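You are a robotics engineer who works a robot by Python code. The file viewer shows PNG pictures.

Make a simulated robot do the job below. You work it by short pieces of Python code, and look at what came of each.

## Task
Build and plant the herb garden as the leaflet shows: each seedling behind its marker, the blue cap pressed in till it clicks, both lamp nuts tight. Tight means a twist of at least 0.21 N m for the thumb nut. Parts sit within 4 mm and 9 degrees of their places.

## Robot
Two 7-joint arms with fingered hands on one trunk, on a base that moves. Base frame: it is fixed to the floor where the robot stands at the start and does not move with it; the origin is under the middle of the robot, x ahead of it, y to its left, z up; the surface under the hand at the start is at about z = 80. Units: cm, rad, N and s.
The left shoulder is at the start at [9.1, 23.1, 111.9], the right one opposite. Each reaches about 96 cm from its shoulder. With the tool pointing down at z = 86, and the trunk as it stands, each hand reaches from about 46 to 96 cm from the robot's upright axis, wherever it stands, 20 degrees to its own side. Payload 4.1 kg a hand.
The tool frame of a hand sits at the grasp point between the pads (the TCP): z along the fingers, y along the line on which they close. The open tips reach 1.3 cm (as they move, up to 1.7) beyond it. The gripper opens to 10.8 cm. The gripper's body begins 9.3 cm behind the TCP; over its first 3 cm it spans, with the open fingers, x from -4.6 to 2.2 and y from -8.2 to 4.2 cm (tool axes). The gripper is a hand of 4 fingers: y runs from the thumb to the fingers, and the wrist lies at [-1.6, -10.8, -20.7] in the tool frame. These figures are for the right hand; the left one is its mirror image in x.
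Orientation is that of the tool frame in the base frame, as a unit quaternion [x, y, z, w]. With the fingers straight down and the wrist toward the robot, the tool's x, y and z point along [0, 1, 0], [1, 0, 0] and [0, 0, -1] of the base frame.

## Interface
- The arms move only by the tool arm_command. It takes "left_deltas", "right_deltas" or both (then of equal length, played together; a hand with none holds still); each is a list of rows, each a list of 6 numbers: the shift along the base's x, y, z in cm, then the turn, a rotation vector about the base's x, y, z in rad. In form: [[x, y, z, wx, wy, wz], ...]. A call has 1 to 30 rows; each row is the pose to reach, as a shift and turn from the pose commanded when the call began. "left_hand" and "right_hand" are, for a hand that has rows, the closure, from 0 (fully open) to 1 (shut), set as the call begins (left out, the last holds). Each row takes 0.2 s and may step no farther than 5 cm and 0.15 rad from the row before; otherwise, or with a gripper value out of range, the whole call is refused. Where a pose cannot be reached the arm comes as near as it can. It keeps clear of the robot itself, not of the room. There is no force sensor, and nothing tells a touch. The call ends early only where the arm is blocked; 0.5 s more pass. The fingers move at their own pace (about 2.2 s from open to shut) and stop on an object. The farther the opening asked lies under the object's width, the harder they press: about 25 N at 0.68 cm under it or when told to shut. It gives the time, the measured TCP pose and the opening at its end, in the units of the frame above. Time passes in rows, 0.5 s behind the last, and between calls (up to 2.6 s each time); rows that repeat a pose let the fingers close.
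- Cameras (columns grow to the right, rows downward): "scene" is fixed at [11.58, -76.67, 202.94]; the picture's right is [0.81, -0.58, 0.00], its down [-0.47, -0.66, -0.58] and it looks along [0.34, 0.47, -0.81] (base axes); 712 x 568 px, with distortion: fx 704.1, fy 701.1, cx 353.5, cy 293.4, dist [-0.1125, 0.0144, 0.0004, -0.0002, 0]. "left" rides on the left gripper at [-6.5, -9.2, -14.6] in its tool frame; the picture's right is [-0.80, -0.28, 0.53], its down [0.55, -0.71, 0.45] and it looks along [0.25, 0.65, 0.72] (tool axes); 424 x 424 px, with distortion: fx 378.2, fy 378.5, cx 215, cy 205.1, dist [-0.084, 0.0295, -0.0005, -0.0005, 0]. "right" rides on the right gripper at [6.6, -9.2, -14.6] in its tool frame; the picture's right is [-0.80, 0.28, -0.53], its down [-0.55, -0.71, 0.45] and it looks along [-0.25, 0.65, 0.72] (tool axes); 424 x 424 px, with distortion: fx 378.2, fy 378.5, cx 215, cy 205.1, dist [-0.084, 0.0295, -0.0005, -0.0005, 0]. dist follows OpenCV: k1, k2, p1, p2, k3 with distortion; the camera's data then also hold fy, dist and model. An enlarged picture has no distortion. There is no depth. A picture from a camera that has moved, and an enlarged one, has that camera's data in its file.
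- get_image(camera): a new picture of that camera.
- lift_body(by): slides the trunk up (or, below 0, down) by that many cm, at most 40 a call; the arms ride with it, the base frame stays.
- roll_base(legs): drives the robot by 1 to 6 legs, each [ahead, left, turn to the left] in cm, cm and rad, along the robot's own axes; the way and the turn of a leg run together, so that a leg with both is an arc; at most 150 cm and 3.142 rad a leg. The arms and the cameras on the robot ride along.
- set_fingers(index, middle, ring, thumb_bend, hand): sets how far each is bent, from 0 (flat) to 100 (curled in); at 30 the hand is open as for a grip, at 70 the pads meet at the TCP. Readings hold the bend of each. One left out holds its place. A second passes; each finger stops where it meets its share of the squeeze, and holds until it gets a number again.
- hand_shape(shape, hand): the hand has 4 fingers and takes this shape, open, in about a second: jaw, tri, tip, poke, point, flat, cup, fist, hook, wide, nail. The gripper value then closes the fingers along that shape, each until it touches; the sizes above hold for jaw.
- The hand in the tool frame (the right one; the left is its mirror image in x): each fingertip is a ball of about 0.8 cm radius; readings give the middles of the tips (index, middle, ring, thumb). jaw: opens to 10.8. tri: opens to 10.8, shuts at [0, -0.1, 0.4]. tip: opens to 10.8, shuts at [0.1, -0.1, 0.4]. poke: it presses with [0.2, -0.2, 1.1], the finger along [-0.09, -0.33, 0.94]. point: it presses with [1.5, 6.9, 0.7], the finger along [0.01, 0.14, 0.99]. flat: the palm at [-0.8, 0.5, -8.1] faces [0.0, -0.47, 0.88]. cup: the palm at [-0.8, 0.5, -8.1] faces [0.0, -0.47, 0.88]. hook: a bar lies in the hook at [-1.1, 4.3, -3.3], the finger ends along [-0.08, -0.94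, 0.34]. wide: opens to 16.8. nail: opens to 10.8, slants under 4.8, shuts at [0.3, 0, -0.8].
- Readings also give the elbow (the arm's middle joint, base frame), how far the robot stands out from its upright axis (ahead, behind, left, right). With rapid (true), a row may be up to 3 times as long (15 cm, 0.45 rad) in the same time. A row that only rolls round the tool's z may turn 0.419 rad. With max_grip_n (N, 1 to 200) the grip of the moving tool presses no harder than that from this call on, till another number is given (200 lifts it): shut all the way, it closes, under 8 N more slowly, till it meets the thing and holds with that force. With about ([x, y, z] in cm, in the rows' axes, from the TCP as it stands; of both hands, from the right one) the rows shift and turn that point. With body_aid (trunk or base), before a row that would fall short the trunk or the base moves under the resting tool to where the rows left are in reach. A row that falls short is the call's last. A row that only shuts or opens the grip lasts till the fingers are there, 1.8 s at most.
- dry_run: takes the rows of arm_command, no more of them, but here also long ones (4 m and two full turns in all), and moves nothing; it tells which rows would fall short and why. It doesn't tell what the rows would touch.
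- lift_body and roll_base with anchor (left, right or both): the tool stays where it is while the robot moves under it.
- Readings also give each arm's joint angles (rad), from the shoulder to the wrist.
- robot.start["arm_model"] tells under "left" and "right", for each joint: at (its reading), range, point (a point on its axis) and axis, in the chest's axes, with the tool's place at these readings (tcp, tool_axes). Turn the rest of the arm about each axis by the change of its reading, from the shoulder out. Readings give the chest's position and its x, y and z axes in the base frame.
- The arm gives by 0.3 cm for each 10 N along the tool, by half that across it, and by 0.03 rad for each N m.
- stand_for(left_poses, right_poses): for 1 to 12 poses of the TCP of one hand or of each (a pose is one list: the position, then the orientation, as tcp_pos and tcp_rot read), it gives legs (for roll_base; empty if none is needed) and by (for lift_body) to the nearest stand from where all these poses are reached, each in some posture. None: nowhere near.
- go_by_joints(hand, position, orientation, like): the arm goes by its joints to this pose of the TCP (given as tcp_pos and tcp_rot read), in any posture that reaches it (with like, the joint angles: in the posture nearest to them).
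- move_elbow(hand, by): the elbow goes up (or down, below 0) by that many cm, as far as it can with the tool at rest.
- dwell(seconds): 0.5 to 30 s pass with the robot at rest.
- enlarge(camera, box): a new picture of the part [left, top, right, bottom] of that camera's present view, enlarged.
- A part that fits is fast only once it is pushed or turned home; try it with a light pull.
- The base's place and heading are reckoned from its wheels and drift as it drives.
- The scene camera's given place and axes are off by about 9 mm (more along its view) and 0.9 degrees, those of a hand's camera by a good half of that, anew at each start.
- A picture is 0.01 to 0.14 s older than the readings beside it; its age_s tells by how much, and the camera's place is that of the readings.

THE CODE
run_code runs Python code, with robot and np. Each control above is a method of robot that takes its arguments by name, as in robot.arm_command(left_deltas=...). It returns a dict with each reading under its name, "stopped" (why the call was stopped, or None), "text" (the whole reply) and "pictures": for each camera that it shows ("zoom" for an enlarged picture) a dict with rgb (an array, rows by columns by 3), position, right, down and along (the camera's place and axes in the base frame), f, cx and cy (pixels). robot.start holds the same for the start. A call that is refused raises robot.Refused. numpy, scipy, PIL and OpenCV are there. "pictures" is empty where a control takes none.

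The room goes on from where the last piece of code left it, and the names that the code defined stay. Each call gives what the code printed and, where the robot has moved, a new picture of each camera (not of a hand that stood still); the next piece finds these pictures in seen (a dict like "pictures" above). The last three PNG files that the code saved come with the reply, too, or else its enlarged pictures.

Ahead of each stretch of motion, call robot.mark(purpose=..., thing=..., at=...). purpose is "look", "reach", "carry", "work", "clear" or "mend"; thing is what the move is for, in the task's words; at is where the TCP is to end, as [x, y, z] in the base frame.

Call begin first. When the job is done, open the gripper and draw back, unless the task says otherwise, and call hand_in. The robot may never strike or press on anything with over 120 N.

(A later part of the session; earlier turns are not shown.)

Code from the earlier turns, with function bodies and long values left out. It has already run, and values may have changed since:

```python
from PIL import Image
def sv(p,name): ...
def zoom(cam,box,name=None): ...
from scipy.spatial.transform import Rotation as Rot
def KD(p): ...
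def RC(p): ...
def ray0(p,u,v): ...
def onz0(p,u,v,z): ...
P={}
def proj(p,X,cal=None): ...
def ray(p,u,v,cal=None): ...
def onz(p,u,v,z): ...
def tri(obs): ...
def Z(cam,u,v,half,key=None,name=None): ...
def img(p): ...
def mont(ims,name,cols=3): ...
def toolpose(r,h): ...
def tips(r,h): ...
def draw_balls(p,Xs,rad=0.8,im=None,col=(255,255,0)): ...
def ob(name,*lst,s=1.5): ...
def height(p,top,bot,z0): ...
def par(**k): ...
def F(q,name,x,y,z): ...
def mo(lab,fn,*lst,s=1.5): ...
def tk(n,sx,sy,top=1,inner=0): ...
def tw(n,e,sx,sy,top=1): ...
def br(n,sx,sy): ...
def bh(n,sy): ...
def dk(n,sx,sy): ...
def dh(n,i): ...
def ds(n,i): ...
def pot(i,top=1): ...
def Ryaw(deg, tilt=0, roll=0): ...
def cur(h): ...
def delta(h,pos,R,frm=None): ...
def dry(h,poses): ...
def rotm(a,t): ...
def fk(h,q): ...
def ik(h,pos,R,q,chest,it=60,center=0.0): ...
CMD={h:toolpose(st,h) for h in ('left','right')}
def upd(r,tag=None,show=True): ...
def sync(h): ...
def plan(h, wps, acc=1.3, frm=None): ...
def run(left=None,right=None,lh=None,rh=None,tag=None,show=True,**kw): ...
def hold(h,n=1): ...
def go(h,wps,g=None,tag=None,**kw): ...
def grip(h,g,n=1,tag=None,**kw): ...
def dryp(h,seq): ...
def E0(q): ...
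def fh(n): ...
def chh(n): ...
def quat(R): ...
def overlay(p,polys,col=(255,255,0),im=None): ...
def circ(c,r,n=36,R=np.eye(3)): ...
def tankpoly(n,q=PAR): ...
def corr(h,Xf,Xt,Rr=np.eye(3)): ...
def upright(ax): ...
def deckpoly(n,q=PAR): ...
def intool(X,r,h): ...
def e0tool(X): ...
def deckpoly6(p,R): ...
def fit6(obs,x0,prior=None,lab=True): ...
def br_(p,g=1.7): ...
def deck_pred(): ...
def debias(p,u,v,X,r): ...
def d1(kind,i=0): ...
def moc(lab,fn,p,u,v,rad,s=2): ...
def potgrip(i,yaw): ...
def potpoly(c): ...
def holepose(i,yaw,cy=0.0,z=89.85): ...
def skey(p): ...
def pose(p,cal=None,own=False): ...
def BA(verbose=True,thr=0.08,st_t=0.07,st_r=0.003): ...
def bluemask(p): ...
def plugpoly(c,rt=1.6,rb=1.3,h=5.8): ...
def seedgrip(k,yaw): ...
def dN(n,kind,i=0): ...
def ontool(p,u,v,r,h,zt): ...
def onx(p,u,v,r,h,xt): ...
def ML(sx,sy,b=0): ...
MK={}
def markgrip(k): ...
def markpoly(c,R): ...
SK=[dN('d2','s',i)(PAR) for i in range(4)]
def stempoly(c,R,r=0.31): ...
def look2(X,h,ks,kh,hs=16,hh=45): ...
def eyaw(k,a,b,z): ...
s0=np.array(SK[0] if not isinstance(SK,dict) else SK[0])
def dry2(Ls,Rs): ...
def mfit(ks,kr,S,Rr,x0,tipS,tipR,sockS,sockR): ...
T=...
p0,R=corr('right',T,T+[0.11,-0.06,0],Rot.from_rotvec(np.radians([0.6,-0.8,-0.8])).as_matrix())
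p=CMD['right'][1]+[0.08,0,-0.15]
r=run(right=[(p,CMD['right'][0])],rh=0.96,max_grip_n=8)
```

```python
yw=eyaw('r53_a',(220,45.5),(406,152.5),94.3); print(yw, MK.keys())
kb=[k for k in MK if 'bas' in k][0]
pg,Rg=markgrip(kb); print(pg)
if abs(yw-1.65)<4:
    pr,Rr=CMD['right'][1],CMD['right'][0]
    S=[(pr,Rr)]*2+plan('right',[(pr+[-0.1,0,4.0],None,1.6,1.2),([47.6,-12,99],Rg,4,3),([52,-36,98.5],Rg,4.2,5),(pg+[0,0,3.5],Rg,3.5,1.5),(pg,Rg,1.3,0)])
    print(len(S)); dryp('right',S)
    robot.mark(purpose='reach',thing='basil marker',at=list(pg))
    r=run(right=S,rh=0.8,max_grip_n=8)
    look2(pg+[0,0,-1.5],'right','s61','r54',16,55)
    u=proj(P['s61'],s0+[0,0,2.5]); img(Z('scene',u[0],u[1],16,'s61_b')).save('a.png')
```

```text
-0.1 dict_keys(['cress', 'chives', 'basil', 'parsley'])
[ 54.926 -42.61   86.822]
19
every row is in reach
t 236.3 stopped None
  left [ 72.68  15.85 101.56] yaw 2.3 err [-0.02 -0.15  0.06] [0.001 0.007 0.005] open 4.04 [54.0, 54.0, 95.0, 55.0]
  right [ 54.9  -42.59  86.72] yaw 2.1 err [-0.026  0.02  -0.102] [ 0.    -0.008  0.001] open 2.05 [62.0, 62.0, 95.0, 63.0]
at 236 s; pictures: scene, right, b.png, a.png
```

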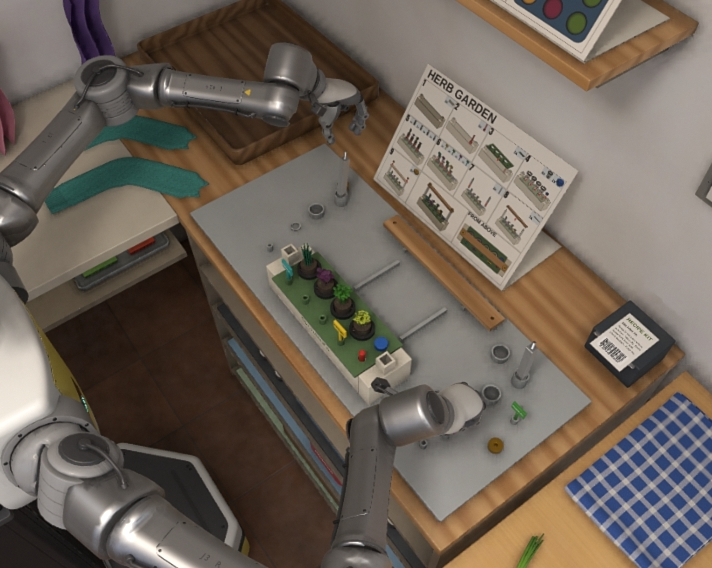

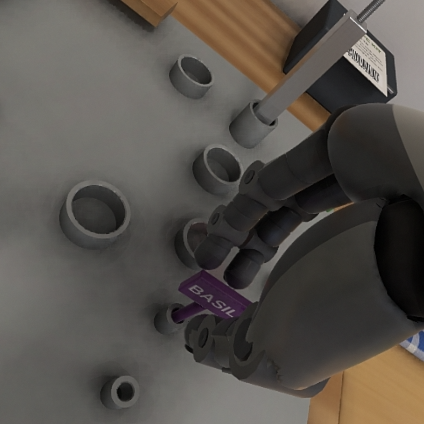

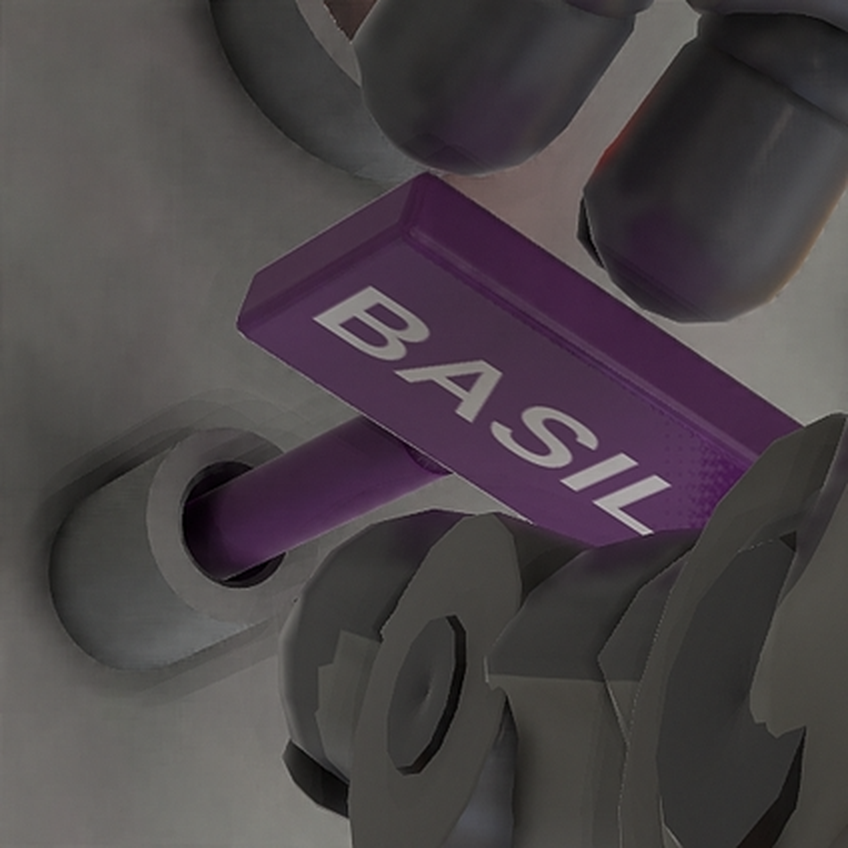

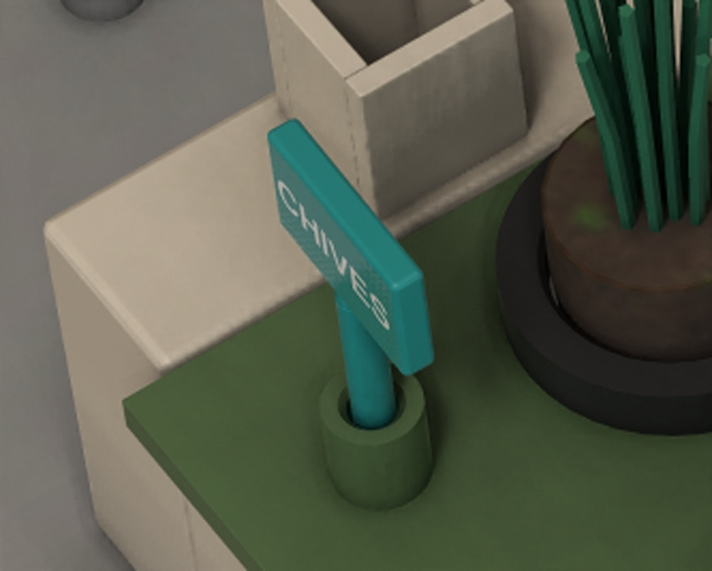

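```python
print('chives yaw',eyaw('s61_b',(422,272),(295,117),94.3))
robot.mark(purpose='reach',thing='basil marker',at=list(pg))
r=grip('right',1.0,1,max_grip_n=8); print(r['right_fingertips'])
look2(pg+[0,0,-1.5],'right','s62','r55',16,48)
```

```text
chives yaw 0.3
t 237.6 stopped None
  left [ 72.68  15.85 101.55] yaw 2.3 err [-0.02 -0.15  0.05] [0.001 0.007 0.005] open 4.04 [54.0, 54.0, 95.0, 55.0]
  right [ 54.91 -42.58  86.72] yaw 2.1 err [-0.016  0.03  -0.102] [ 0.    -0.008  0.001] open 0.23 [68.0, 70.0, 96.0, 70.0]
[[1.0, 1.02, 0.33], [-0.97, 0.84, 0.35], [-2.67, -0.67, -6.13], [0.11, -0.96, 0.29]]
at 238 s; pictures: scene, right, a.png, b.png
```

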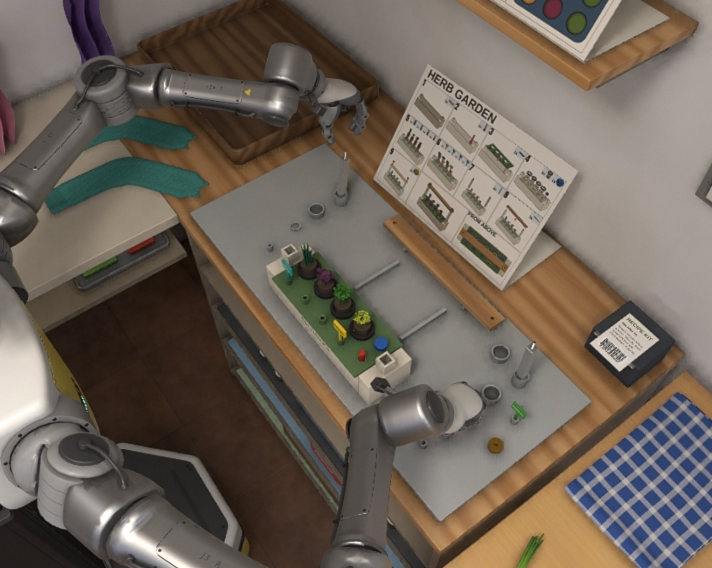

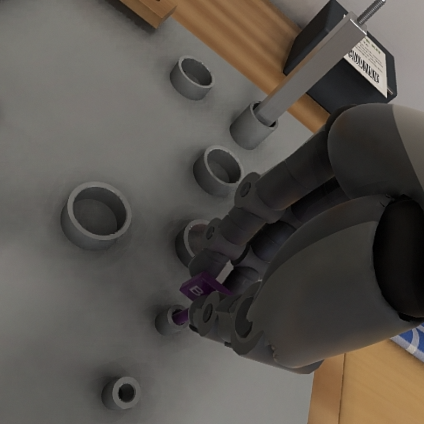

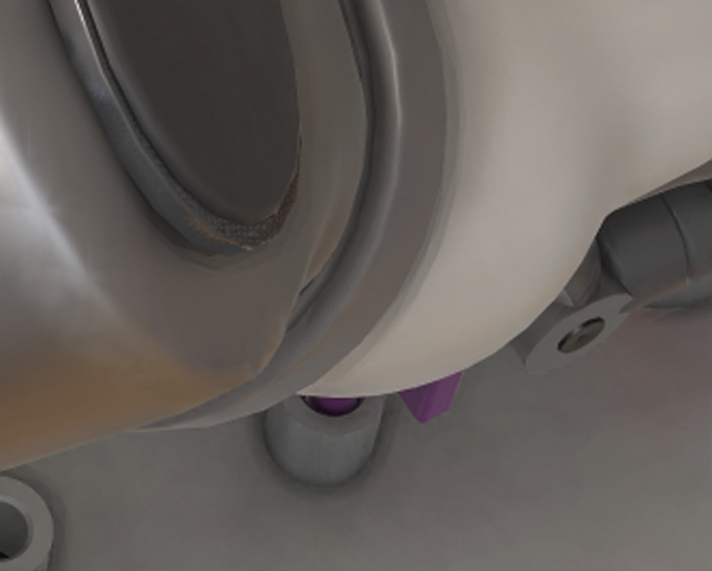

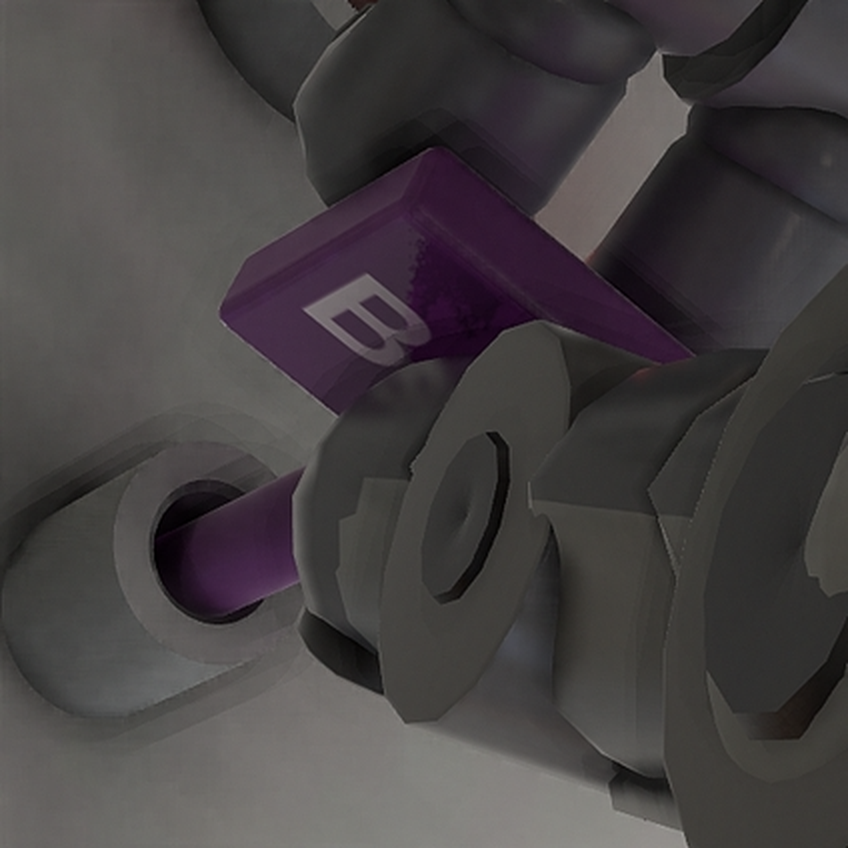

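```python
s1=np.array(SK[1]); pr=CMD['right'][1]; R=Ryaw(1.65)
p=np.array([s1[0]+0.08,s1[1]-0.02,96.15])
S=plan('right',[(pr+[0,0,3.0],None,1.2,0.8),([50.5,-35,101.5],R,4,4),([47.2,-10,101.5],R,4.2,3.0),(p+[0,0,1.5],R,2,1),(p,R,1,0)])
dryp('right',S)
robot.mark(purpose='carry',thing='basil marker',at=list(p))
r=run(right=S,max_grip_n=8); print(r['right_fingertips'])
look2(s1+[0,0,3.2],'right','s63','r56',16,48)
```

```text
every row is in reach
t 242.5 stopped None
  left [ 72.74  15.86 101.43] yaw 2.3 err [ 0.04 -0.14 -0.07] [0.001 0.007 0.005] open 4.04 [54.0, 54.0, 95.0, 55.0]
  right [47.77 -7.14 96.07] yaw 1.9 err [-0.115  0.051 -0.08 ] [ 0.003 -0.006  0.005] open 0.3 [69.0, 70.0, 100.0, 69.0]
[[0.95, 0.86, 0.41], [-0.92, 0.74, 0.43], [-2.78, -0.39, -7.07], [0.11, -0.96, 0.29]]
at 242 s; pictures: scene, right, a.png, b.png
```

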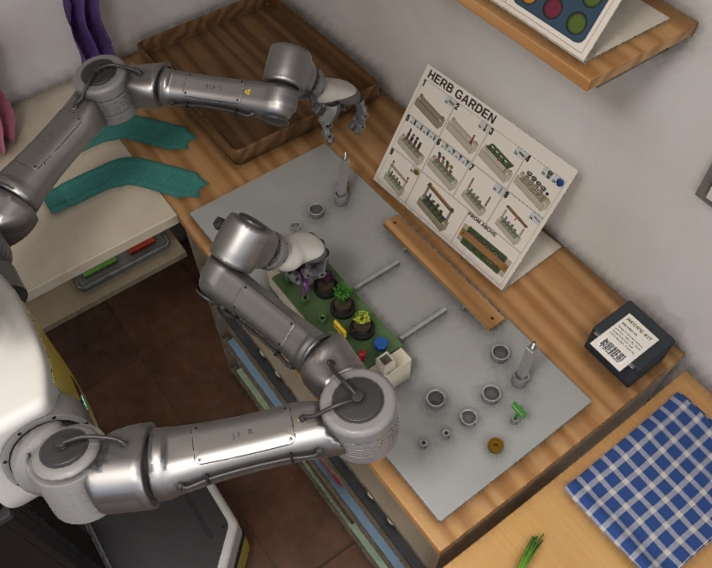

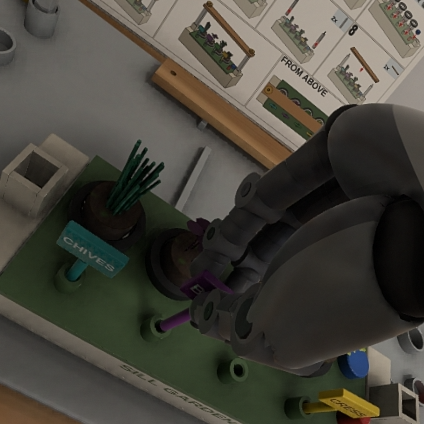

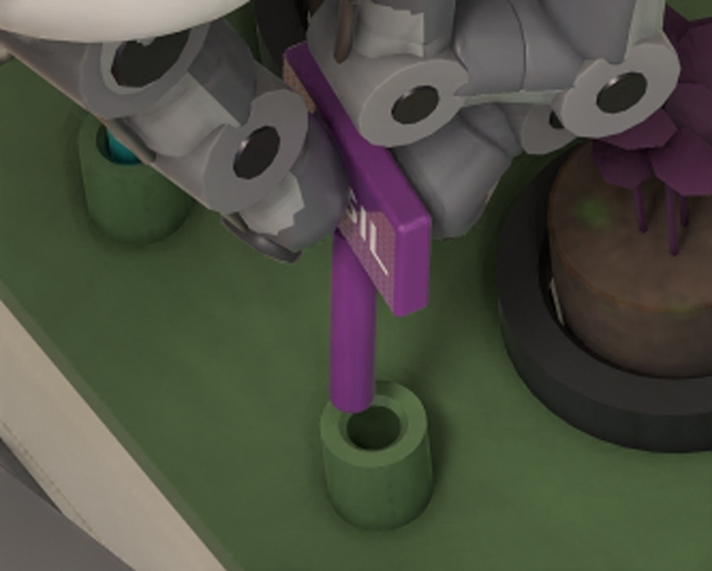

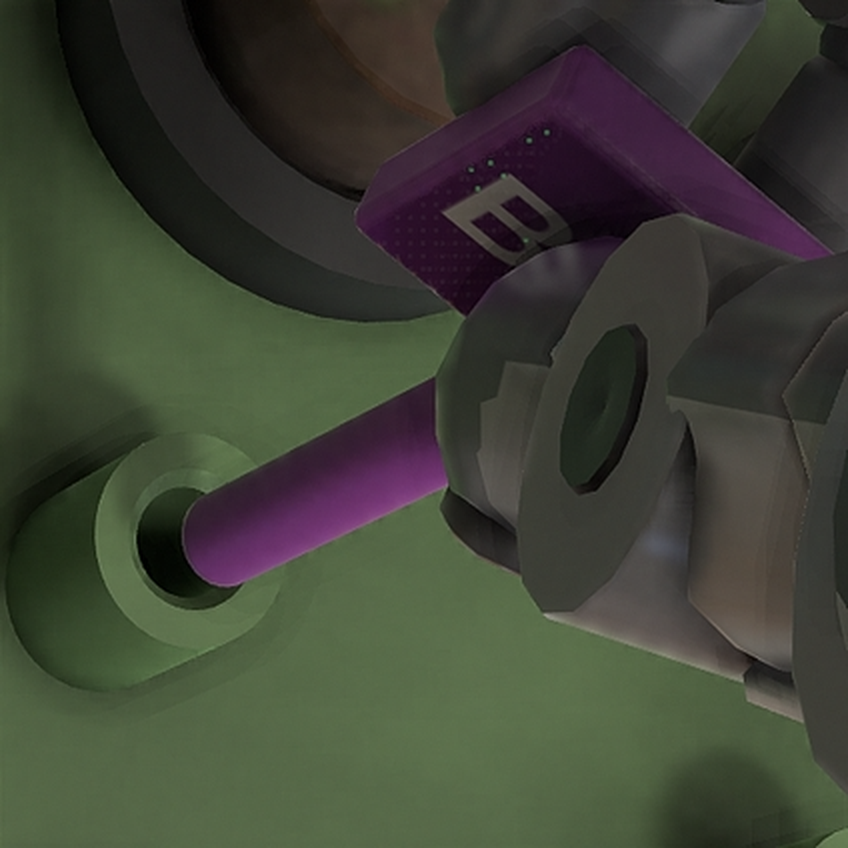

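```python
c,Rm,T,Sx=mfit('s63_a','r56_a',[(398,228),(431,216),(397,320),(427,308)],[(583,42),(556,108),(352,221),(378,168)],[47.8,-7.2,96.4],(352,395),(223,540),(374,423.5),(189,540))
print(eyaw('s63_a',(398,228),(283,50),96.4),eyaw('r56_a',(291.5,21),(414,127.5),96.4))
```

```text
pos [47.924 -7.42  96.476] rot deg [ 2.69   4.143 -5.283] sd [0.024 0.021 0.038] [0.425 0.435 0.711] res [-0.    0.09  0.03  0.06 -0.03 -0.03  0.04 -0.06 -0.04 -0.01 -0.08  0.01  0.    0.02  0.06 -0.06 -0.04 -0.04  0.05  0.04]
tip [47.581 -7.109 90.661] [0.009, 0.009] fit tip [47.525 -7.134 90.797] sock [47.821 -7.156 89.847] [0.0, 0.0]
-5.5 -7.9
at 242 s; pictures: a.png, b.png
```

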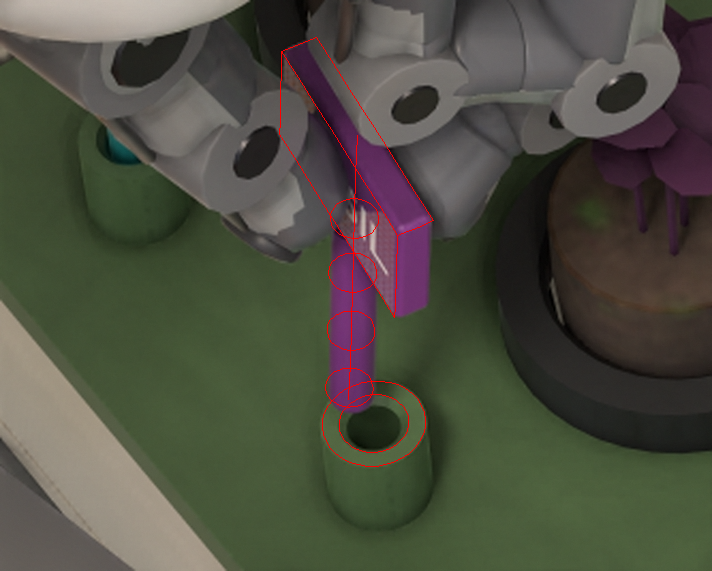

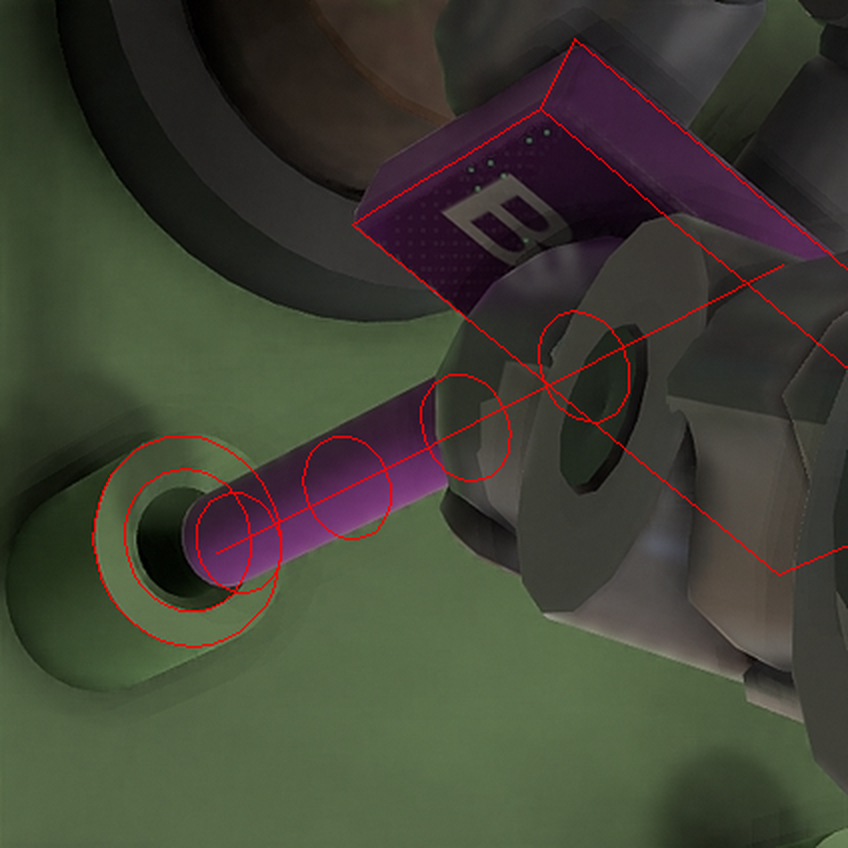

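```python
Rr=Rot.from_euler('z',5.5,degrees=True).as_matrix()@upright(Rot.from_rotvec(np.radians([2.4,3.6,0])).as_matrix()[:,2])
p0,R=corr('right',T,Sx+[0,0,0.27],Rr)
robot.mark(purpose='carry',thing='basil marker',at=list(p0+[0,0,-1.7]))
r=go('right',[(p0,R,0.7,0)],max_grip_n=8); print(r['right_fingertips'])
look2(s1+[0,0,2.9],'right','s64','r57',16,48)
```

```text
t 244.2 stopped None
  left [ 72.74  15.87 101.43] yaw 2.3 err [ 0.04 -0.13 -0.07] [0.001 0.007 0.005] open 4.04 [54.0, 54.0, 95.0, 55.0]
  right [47.75 -6.91 95.56] yaw 7.4 err [-0.015  0.103 -0.053] [-0.005 -0.007  0.003] open 0.26 [70.0, 70.0, 100.0, 69.0]
[[0.95, 0.86, 0.41], [-0.92, 0.74, 0.43], [-2.78, -0.39, -7.07], [0.11, -0.96, 0.29]]
at 244 s; pictures: scene, right, a.png, b.png
```

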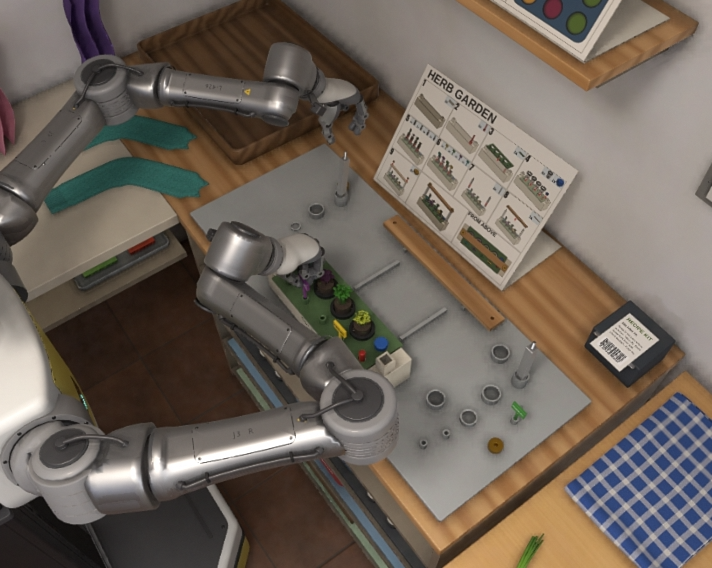

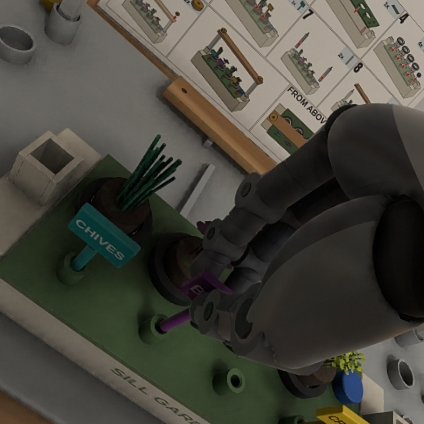

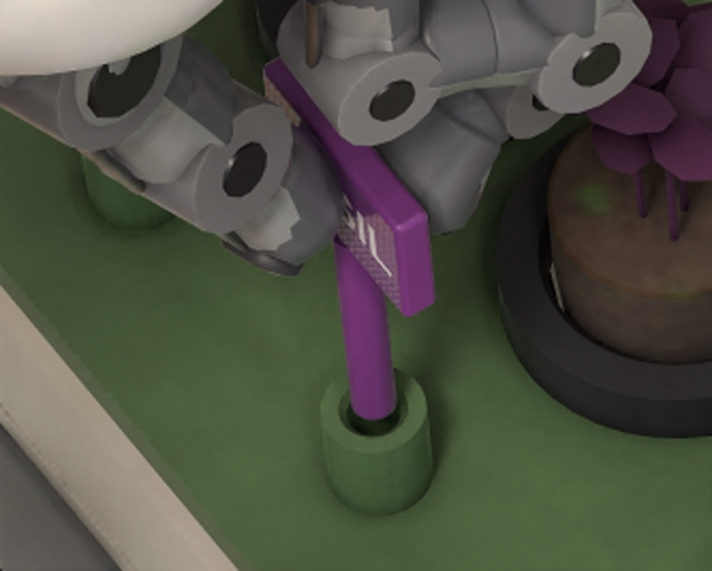

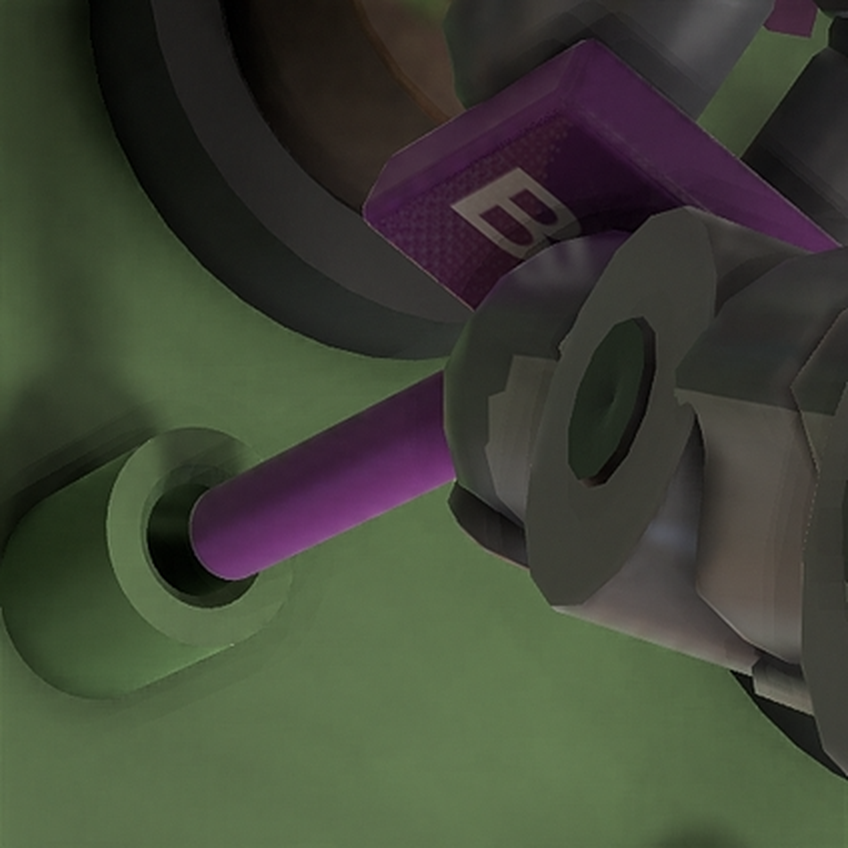

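```python
T,_=tri([('s64_a',373,402),('r57_a',115.5,266.5)]); Sx,_2=tri([('s64_a',374.5,408.5),('r57_a',100,268)]); print(T,Sx,_,_2)
d=np.clip(Sx-T,-0.15,0.15)*0.6; d[2]=0
p0=CMD['right'][1]+d; p=p0+[0,0,-(T[2]-Sx[2]-0.1+1.47+0.12)]; print(p)
robot.mark(purpose='work',thing='basil marker',at=list(p))
r=go('right',[(p,None,0.5,0)],max_grip_n=8); print(r['right_fingertips'])
look2(s1+[0,0,2.2],'right','s65','r58',16,48)
```

```text
[47.799 -7.284 90.258] [47.834 -7.208 89.96 ] [0.06, 0.06] [0.041, 0.041]
[47.786 -6.967 93.825]
t 245.5 stopped None
  left [ 72.69  15.88 101.44] yaw 2.3 err [-0.01 -0.12 -0.06] [0.001 0.007 0.005] open 4.04 [54.0, 54.0, 95.0, 55.0]
  right [47.7  -6.99 93.94] yaw 7.2 err [-0.086 -0.023  0.115] [-0.004 -0.008 -0.002] open 0.29 [70.0, 70.0, 100.0, 69.0]
[[0.95, 0.86, 0.41], [-0.92, 0.74, 0.43], [-2.78, -0.39, -7.07], [0.11, -0.96, 0.29]]
at 245 s; pictures: scene, right, a.png, b.png
```

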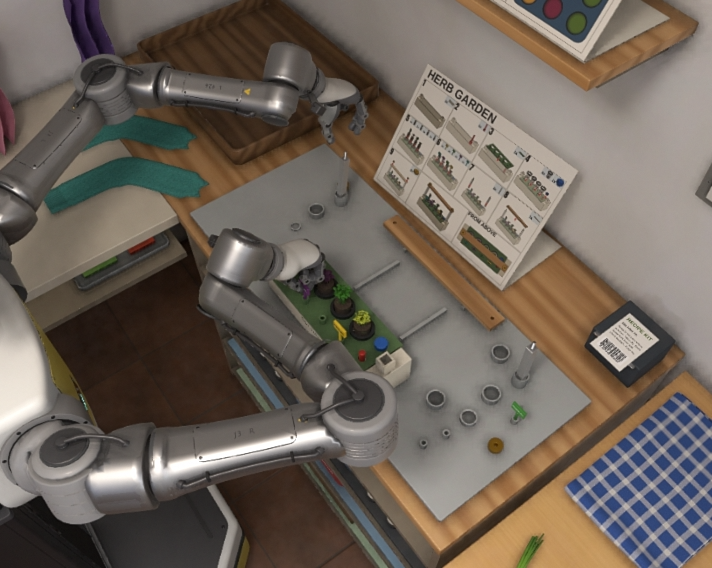

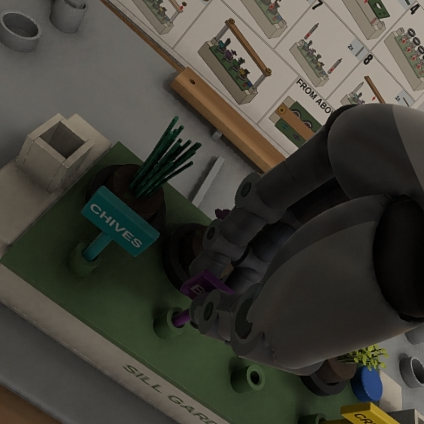

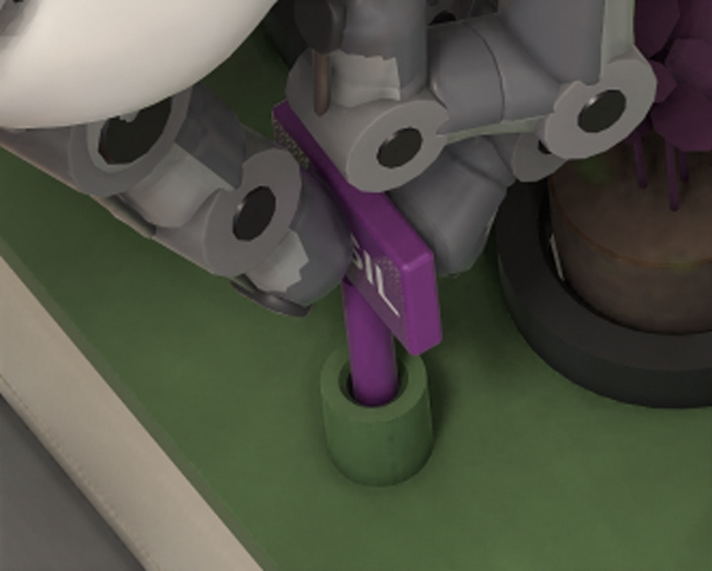

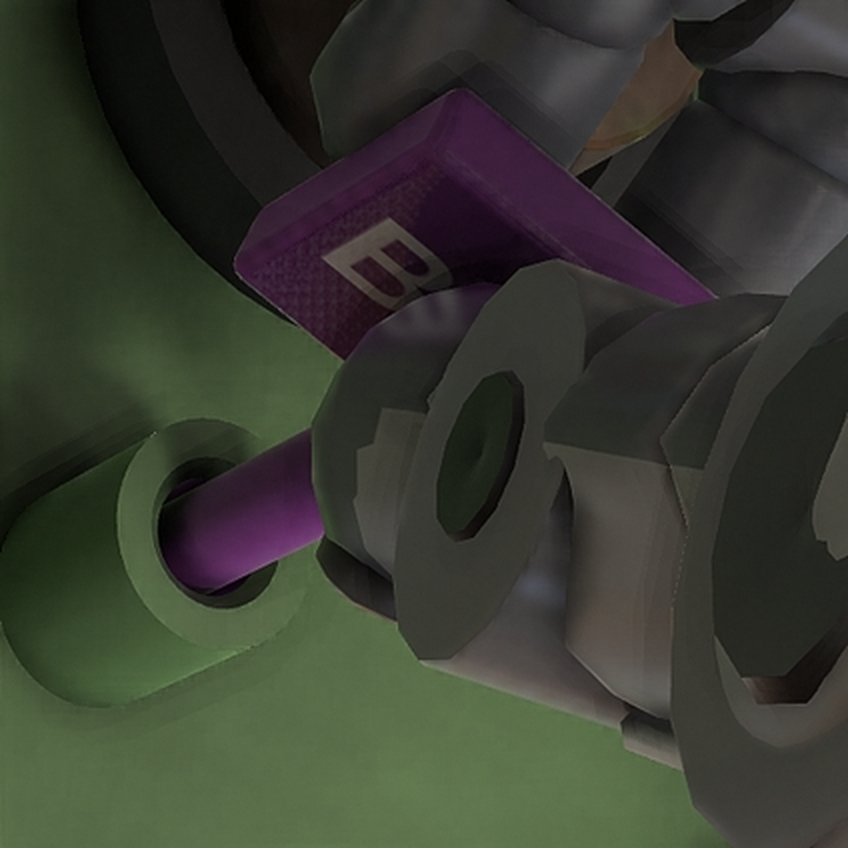

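```python
p=CMD['right'][1]+[0,0,-0.05]
robot.mark(purpose='clear',thing='basil marker',at=list(p))
r=run(right=[(p,CMD['right'][0])],rh=0.955,max_grip_n=8)
print(r['right_fingertips'])
look2(s1+[0,0,2.2],'right','s66','r59',16,48)
```

```text
t 246.1 stopped None
  left [ 72.76  15.86 101.41] yaw 2.3 err [ 0.06 -0.14 -0.09] [0.001 0.007 0.005] open 4.04 [54.0, 54.0, 95.0, 55.0]
  right [47.77 -6.93 93.64] yaw 7.2 err [-0.016  0.037 -0.135] [-0.005 -0.007 -0.002] open 0.4 [68.0, 70.0, 100.0, 69.0]
[[0.95, 1.04, 0.41], [-0.83, 0.79, 0.4], [-2.78, -0.39, -7.07], [0.06, -0.97, 0.32]]
at 246 s; pictures: scene, a.png, b.png
```

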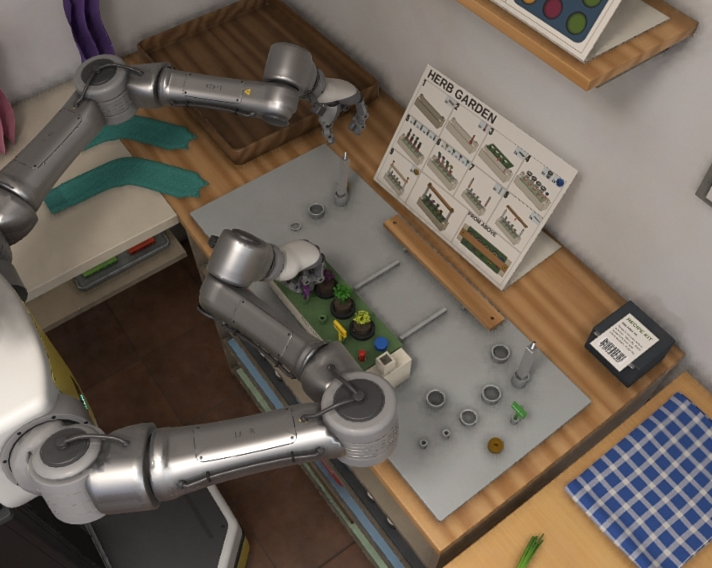

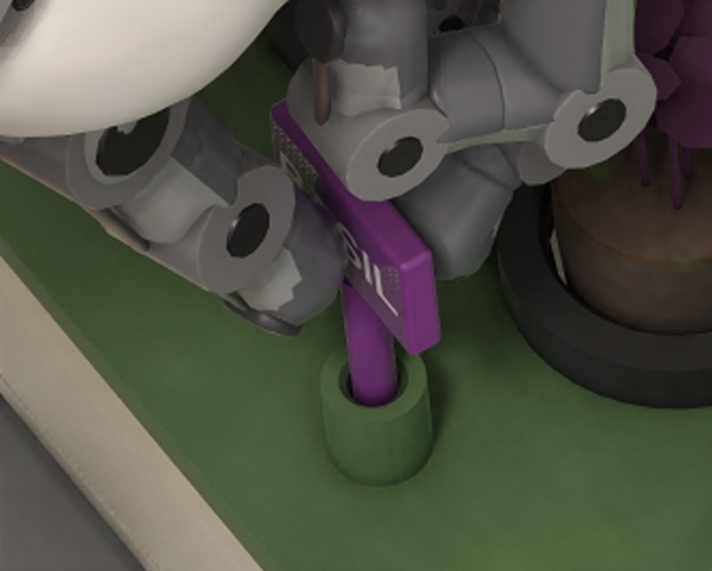

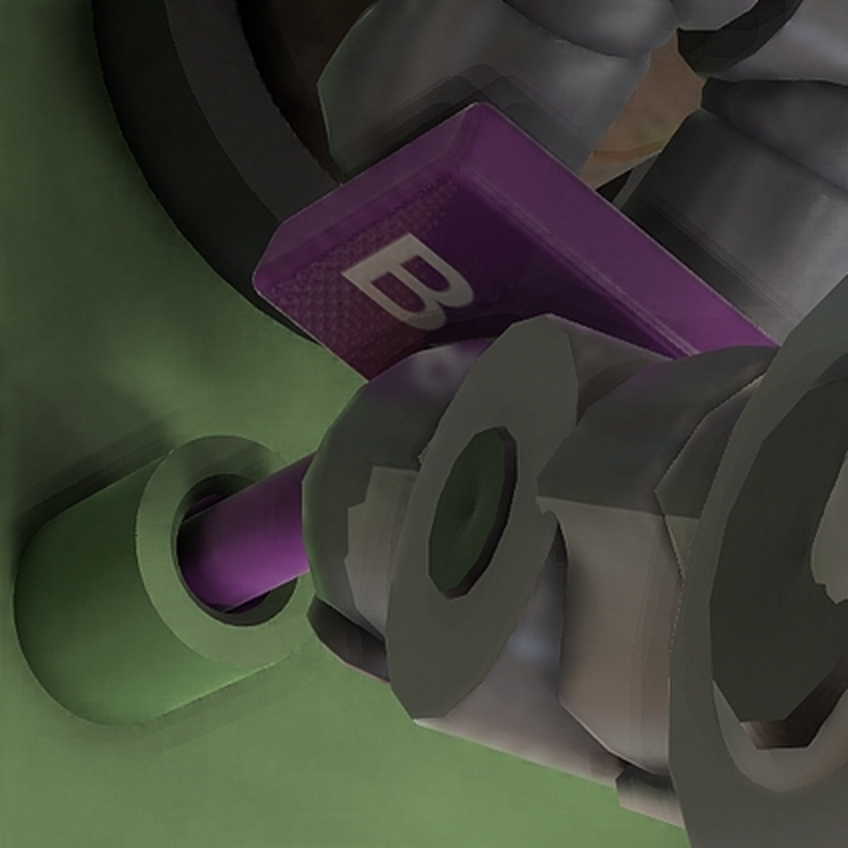

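```python
yw=eyaw('s66_a',(403,263),(271,109),94.3); print(yw)
pg,Rg=markgrip('parsley'); print(pg)
if abs(yw-1.65)<4:
    pr,Rr=CMD['right'][1],CMD['right'][0]
    S=[(pr,Rr)]*2+plan('right',[(pr+[-0.1,0,4.0],None,1.6,1.2),([47.8,-15,99],Rg,4,3),([56,-38,98.5],Rg,4.2,6),(pg+[0,0,3.5],Rg,3.5,1.5),(pg,Rg,1.3,0)])
    print(len(S)); dryp('right',S)
    robot.mark(purpose='reach',thing='parsley marker',at=list(pg))
    r=run(right=S,rh=0.8,max_grip_n=8)
    look2(pg+[0,0,-1.5],'right','s67','r60',16,55)
    u=proj(P['s67'],s1+[0,0,2.5]); img(Z('scene',u[0],u[1],16,'s67_b')).save('a.png')
```

```text
1.5
[ 67.068 -47.769  86.798]
20
every row is in reach
t 251.7 stopped None
  left [ 72.73  15.78 101.53] yaw 2.3 err [ 0.03 -0.22  0.03] [0.001 0.007 0.005] open 4.04 [54.0, 54.0, 95.0, 55.0]
  right [ 67.16 -47.73  86.87] yaw 1.8 err [0.092 0.039 0.072] [-0.003 -0.006 -0.   ] open 2.31 [62.0, 62.0, 95.0, 62.0]
at 252 s; pictures: scene, right, b.png, a.png
```

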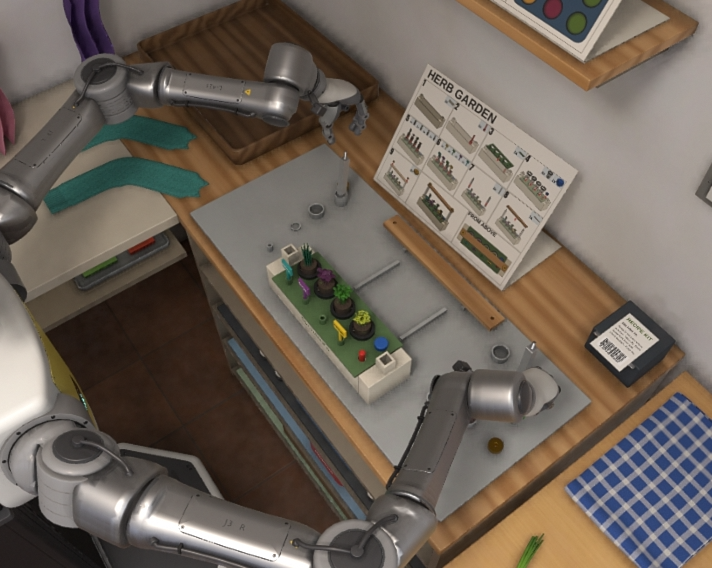

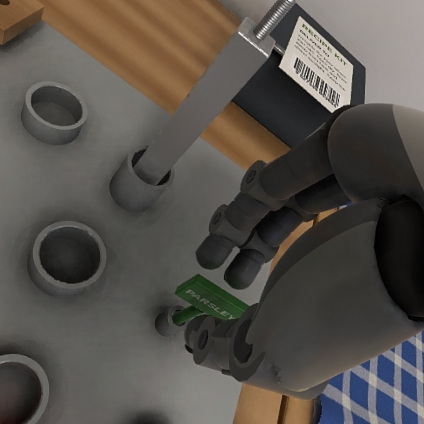

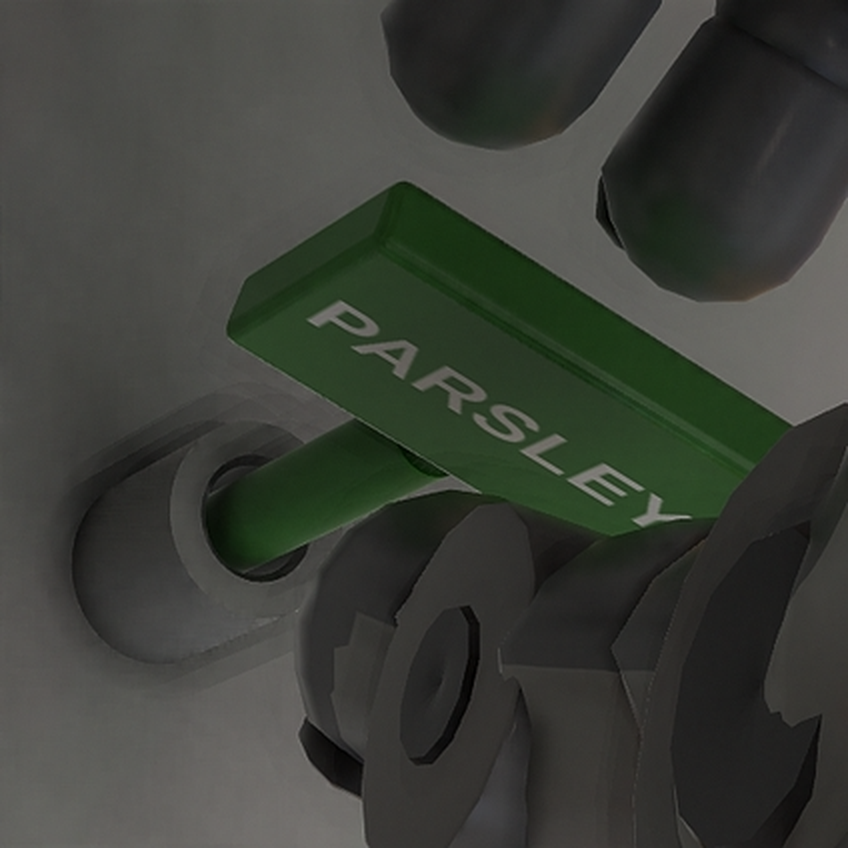

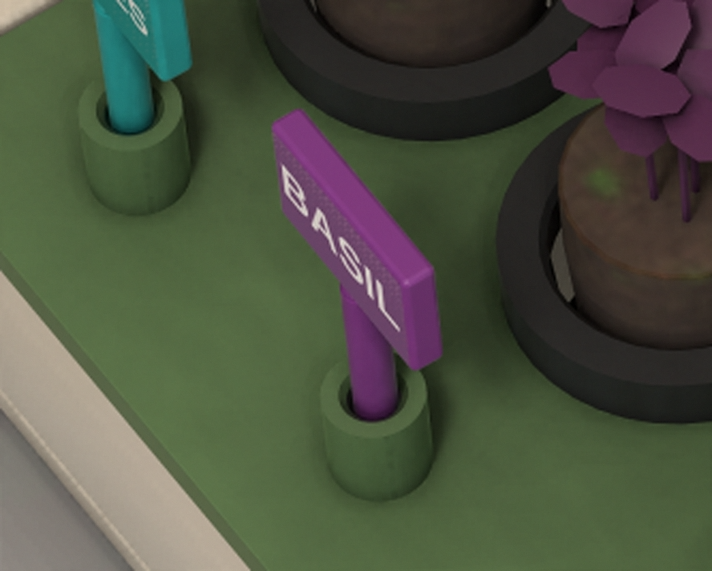

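```python
print('basil yaw',eyaw('s67_b',(435,266),(299,108),94.3))
Z('right',255,45,45,'r60_b'); Z('right',150,170,50,'r60_c')
robot.mark(purpose='reach',thing='parsley marker',at=list(pg))
pr=CMD['right'][1]+[-0.15,0.0,-0.05]
r=run(right=[(pr,CMD['right'][0])]*5,rh=1.0,max_grip_n=8); print(r['right_fingertips'])
if r['right_opening']<0.7:
    s2=np.array(SK[2]); R=Ryaw(1.65,0)
    p=np.array([s2[0]+0.15,s2[1]-0.02,96.15])
    S=plan('right',[(pr+[0,0,3.0],None,1.2,0.8),([57,-40,100.5],R,4,6),([47.8,-24,101.7],R,4.2,4),([47.7,-13.5,101.5],R,4.2,2.0),(p+[0,0,1.5],R,2,1),(p,R,1,0)])
    print([np.round(s[0],1) for s in S]); dryp('right',S)
    robot.mark(purpose='carry',thing='parsley marker',at=list(p))
    r=run(right=S,max_grip_n=8); print(r['right_fingertips'])
    look2(s2+[0,0,3.2],'right','s68','r61',16,48)
```

```text
basil yaw 1.5
t 253.2 stopped None
  left [ 72.73  15.78 101.52] yaw 2.3 err [ 0.03 -0.22  0.02] [0.001 0.007 0.005] open 4.04 [54.0, 54.0, 95.0, 55.0]
  right [ 67.   -47.67  86.69] yaw 1.8 err [ 0.082  0.099 -0.058] [-0.003 -0.006 -0.   ] open 0.3 [68.0, 70.0, 96.0, 69.0]
[[0.92, 1.07, 0.4], [-0.97, 0.68, 0.39], [-2.71, -0.7, -6.07], [0.05, -0.9, 0.22]]
[array([ 66.9, -47.8,  87.8]), array([ 66.9, -47.8,  89. ]), array([ 66.6, -47.5,  90. ]), array([ 65.7, -46.8,  91.1]), array([ 64.1, -45.5,  92.9]), array([ 61.8, -43.8,  95.3]), array([ 59.4, -41.8,  97.8]), array([ 57. , -39.2,  99.7]), array([ 54.7, -36. , 100.7]), array([ 52.7, -32.5, 101.1]), array([ 50.7, -29. , 101.3]), array([ 48.8, -25.4, 101.6]), array([ 47.8, -21.5, 101.6]), array([ 47.7, -17.4, 101.6]), array([ 47.7, -14. , 101.1]), array([ 48. , -13.2,  99.1]), array([ 48.1, -13. ,  97.9]), array([ 48.1, -13. ,  97. ]), array([ 48.1, -13. ,  96.2])]
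every row is in reach
t 258.2 stopped None
  left [ 72.68  15.93 101.56] yaw 2.3 err [-0.02 -0.07  0.06] [0.001 0.007 0.005] open 4.04 [54.0, 54.0, 95.0, 55.0]
  right [ 48.02 -12.98  96.03] yaw 1.8 err [-0.098  0.015 -0.12 ] [-0.003 -0.006  0.002] open 0.2 [69.0, 70.0, 100.0, 70.0]
[[0.92, 1.07, 0.4], [-0.93, 0.69, 0.4], [-2.71, -0.39, -7.03], [0.12, -0.8, 0.3]]
at 258 s; pictures: scene, right, a.png, b.png
```

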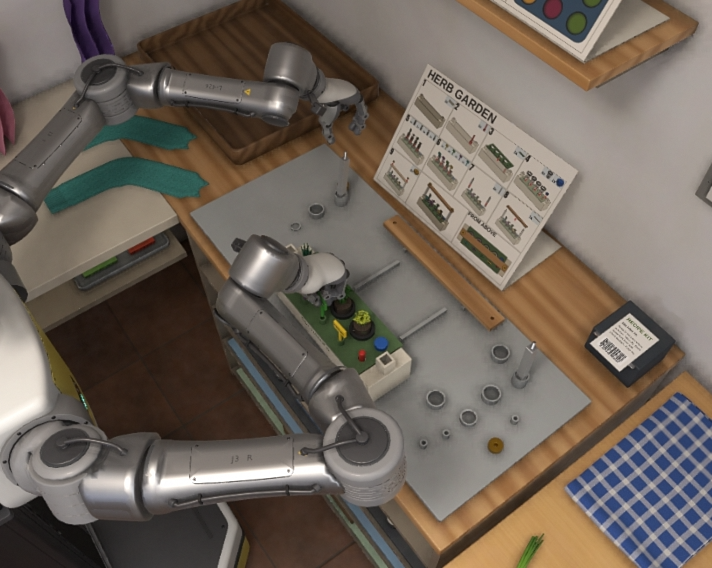

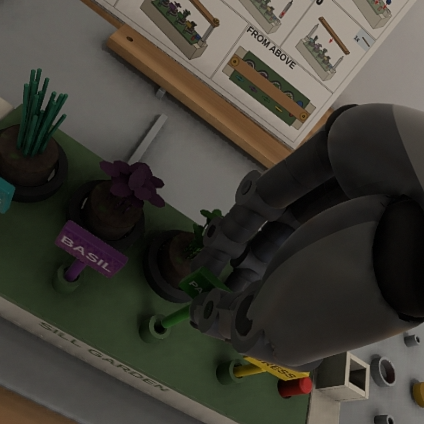

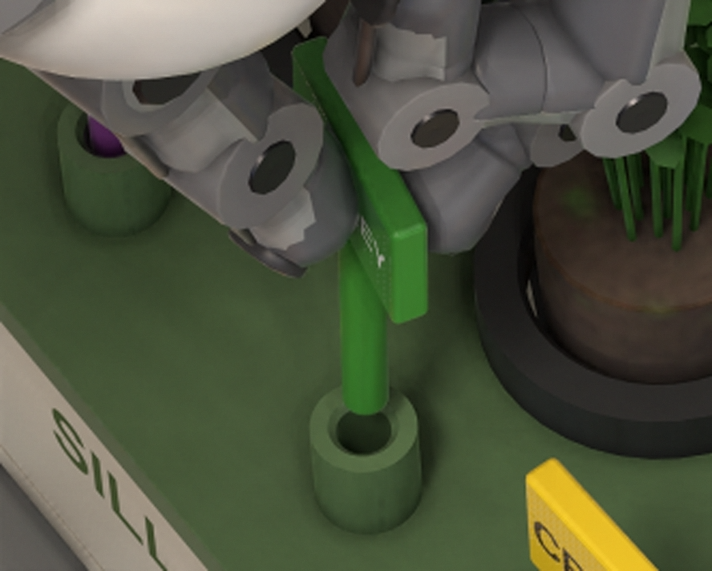

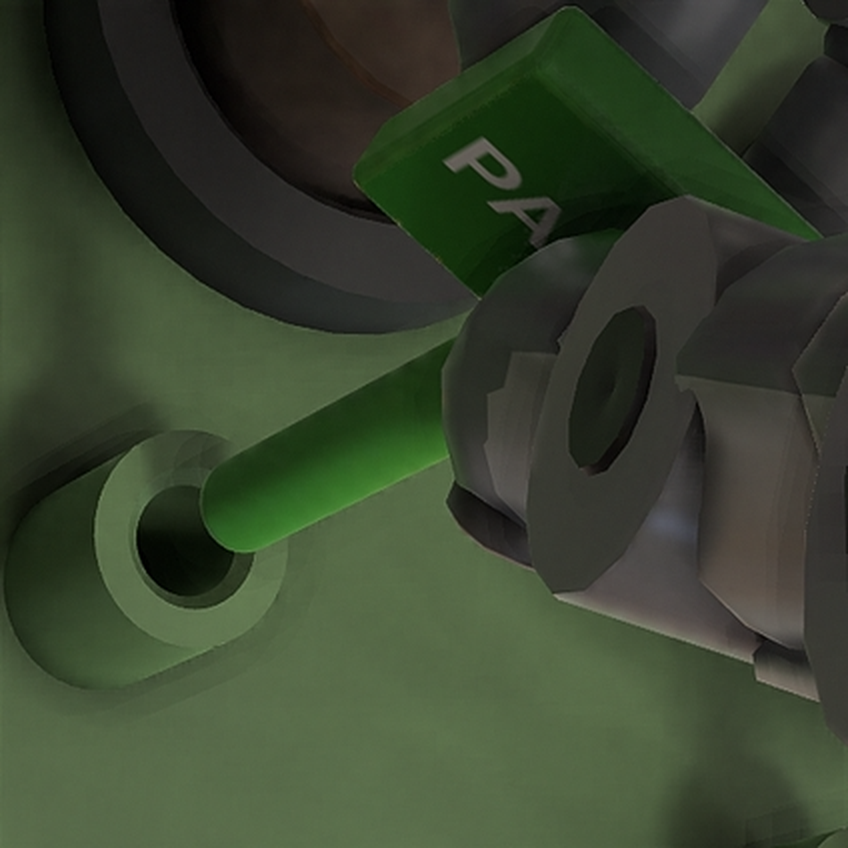

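```python
c,Rm,T,Sx=mfit('s68_a','r61_a',[(392,232),(427,222),(393,325),(427,315)],[(572,0),(535,58),(349,181),(383,126)],[48.0,-13,96.4],(365,398),(242,504),(363,427.5),(190,538))
print(eyaw('s68_a',(392,232),(292,46),96.4),eyaw('r61_a',(288,3),(409,119),96.4))
```

```text
pos [ 48.174 -13.079  96.417] rot deg [ 0.316  2.38  -9.471] sd [0.026 0.02  0.041] [0.453 0.469 0.73 ] res [-0.    0.11  0.02  0.06 -0.01 -0.02  0.03 -0.06 -0.04 -0.01 -0.07  0.03 -0.   -0.02  0.05 -0.06 -0.05 -0.04  0.07  0.06]
tip [ 48.021 -12.996  90.547] [0.01, 0.01] fit tip [ 47.941 -13.028  90.722] sock [ 47.948 -12.983  89.879] [0.006, 0.006]
-9.7 -11.1
at 258 s; pictures: a.png, b.png
```

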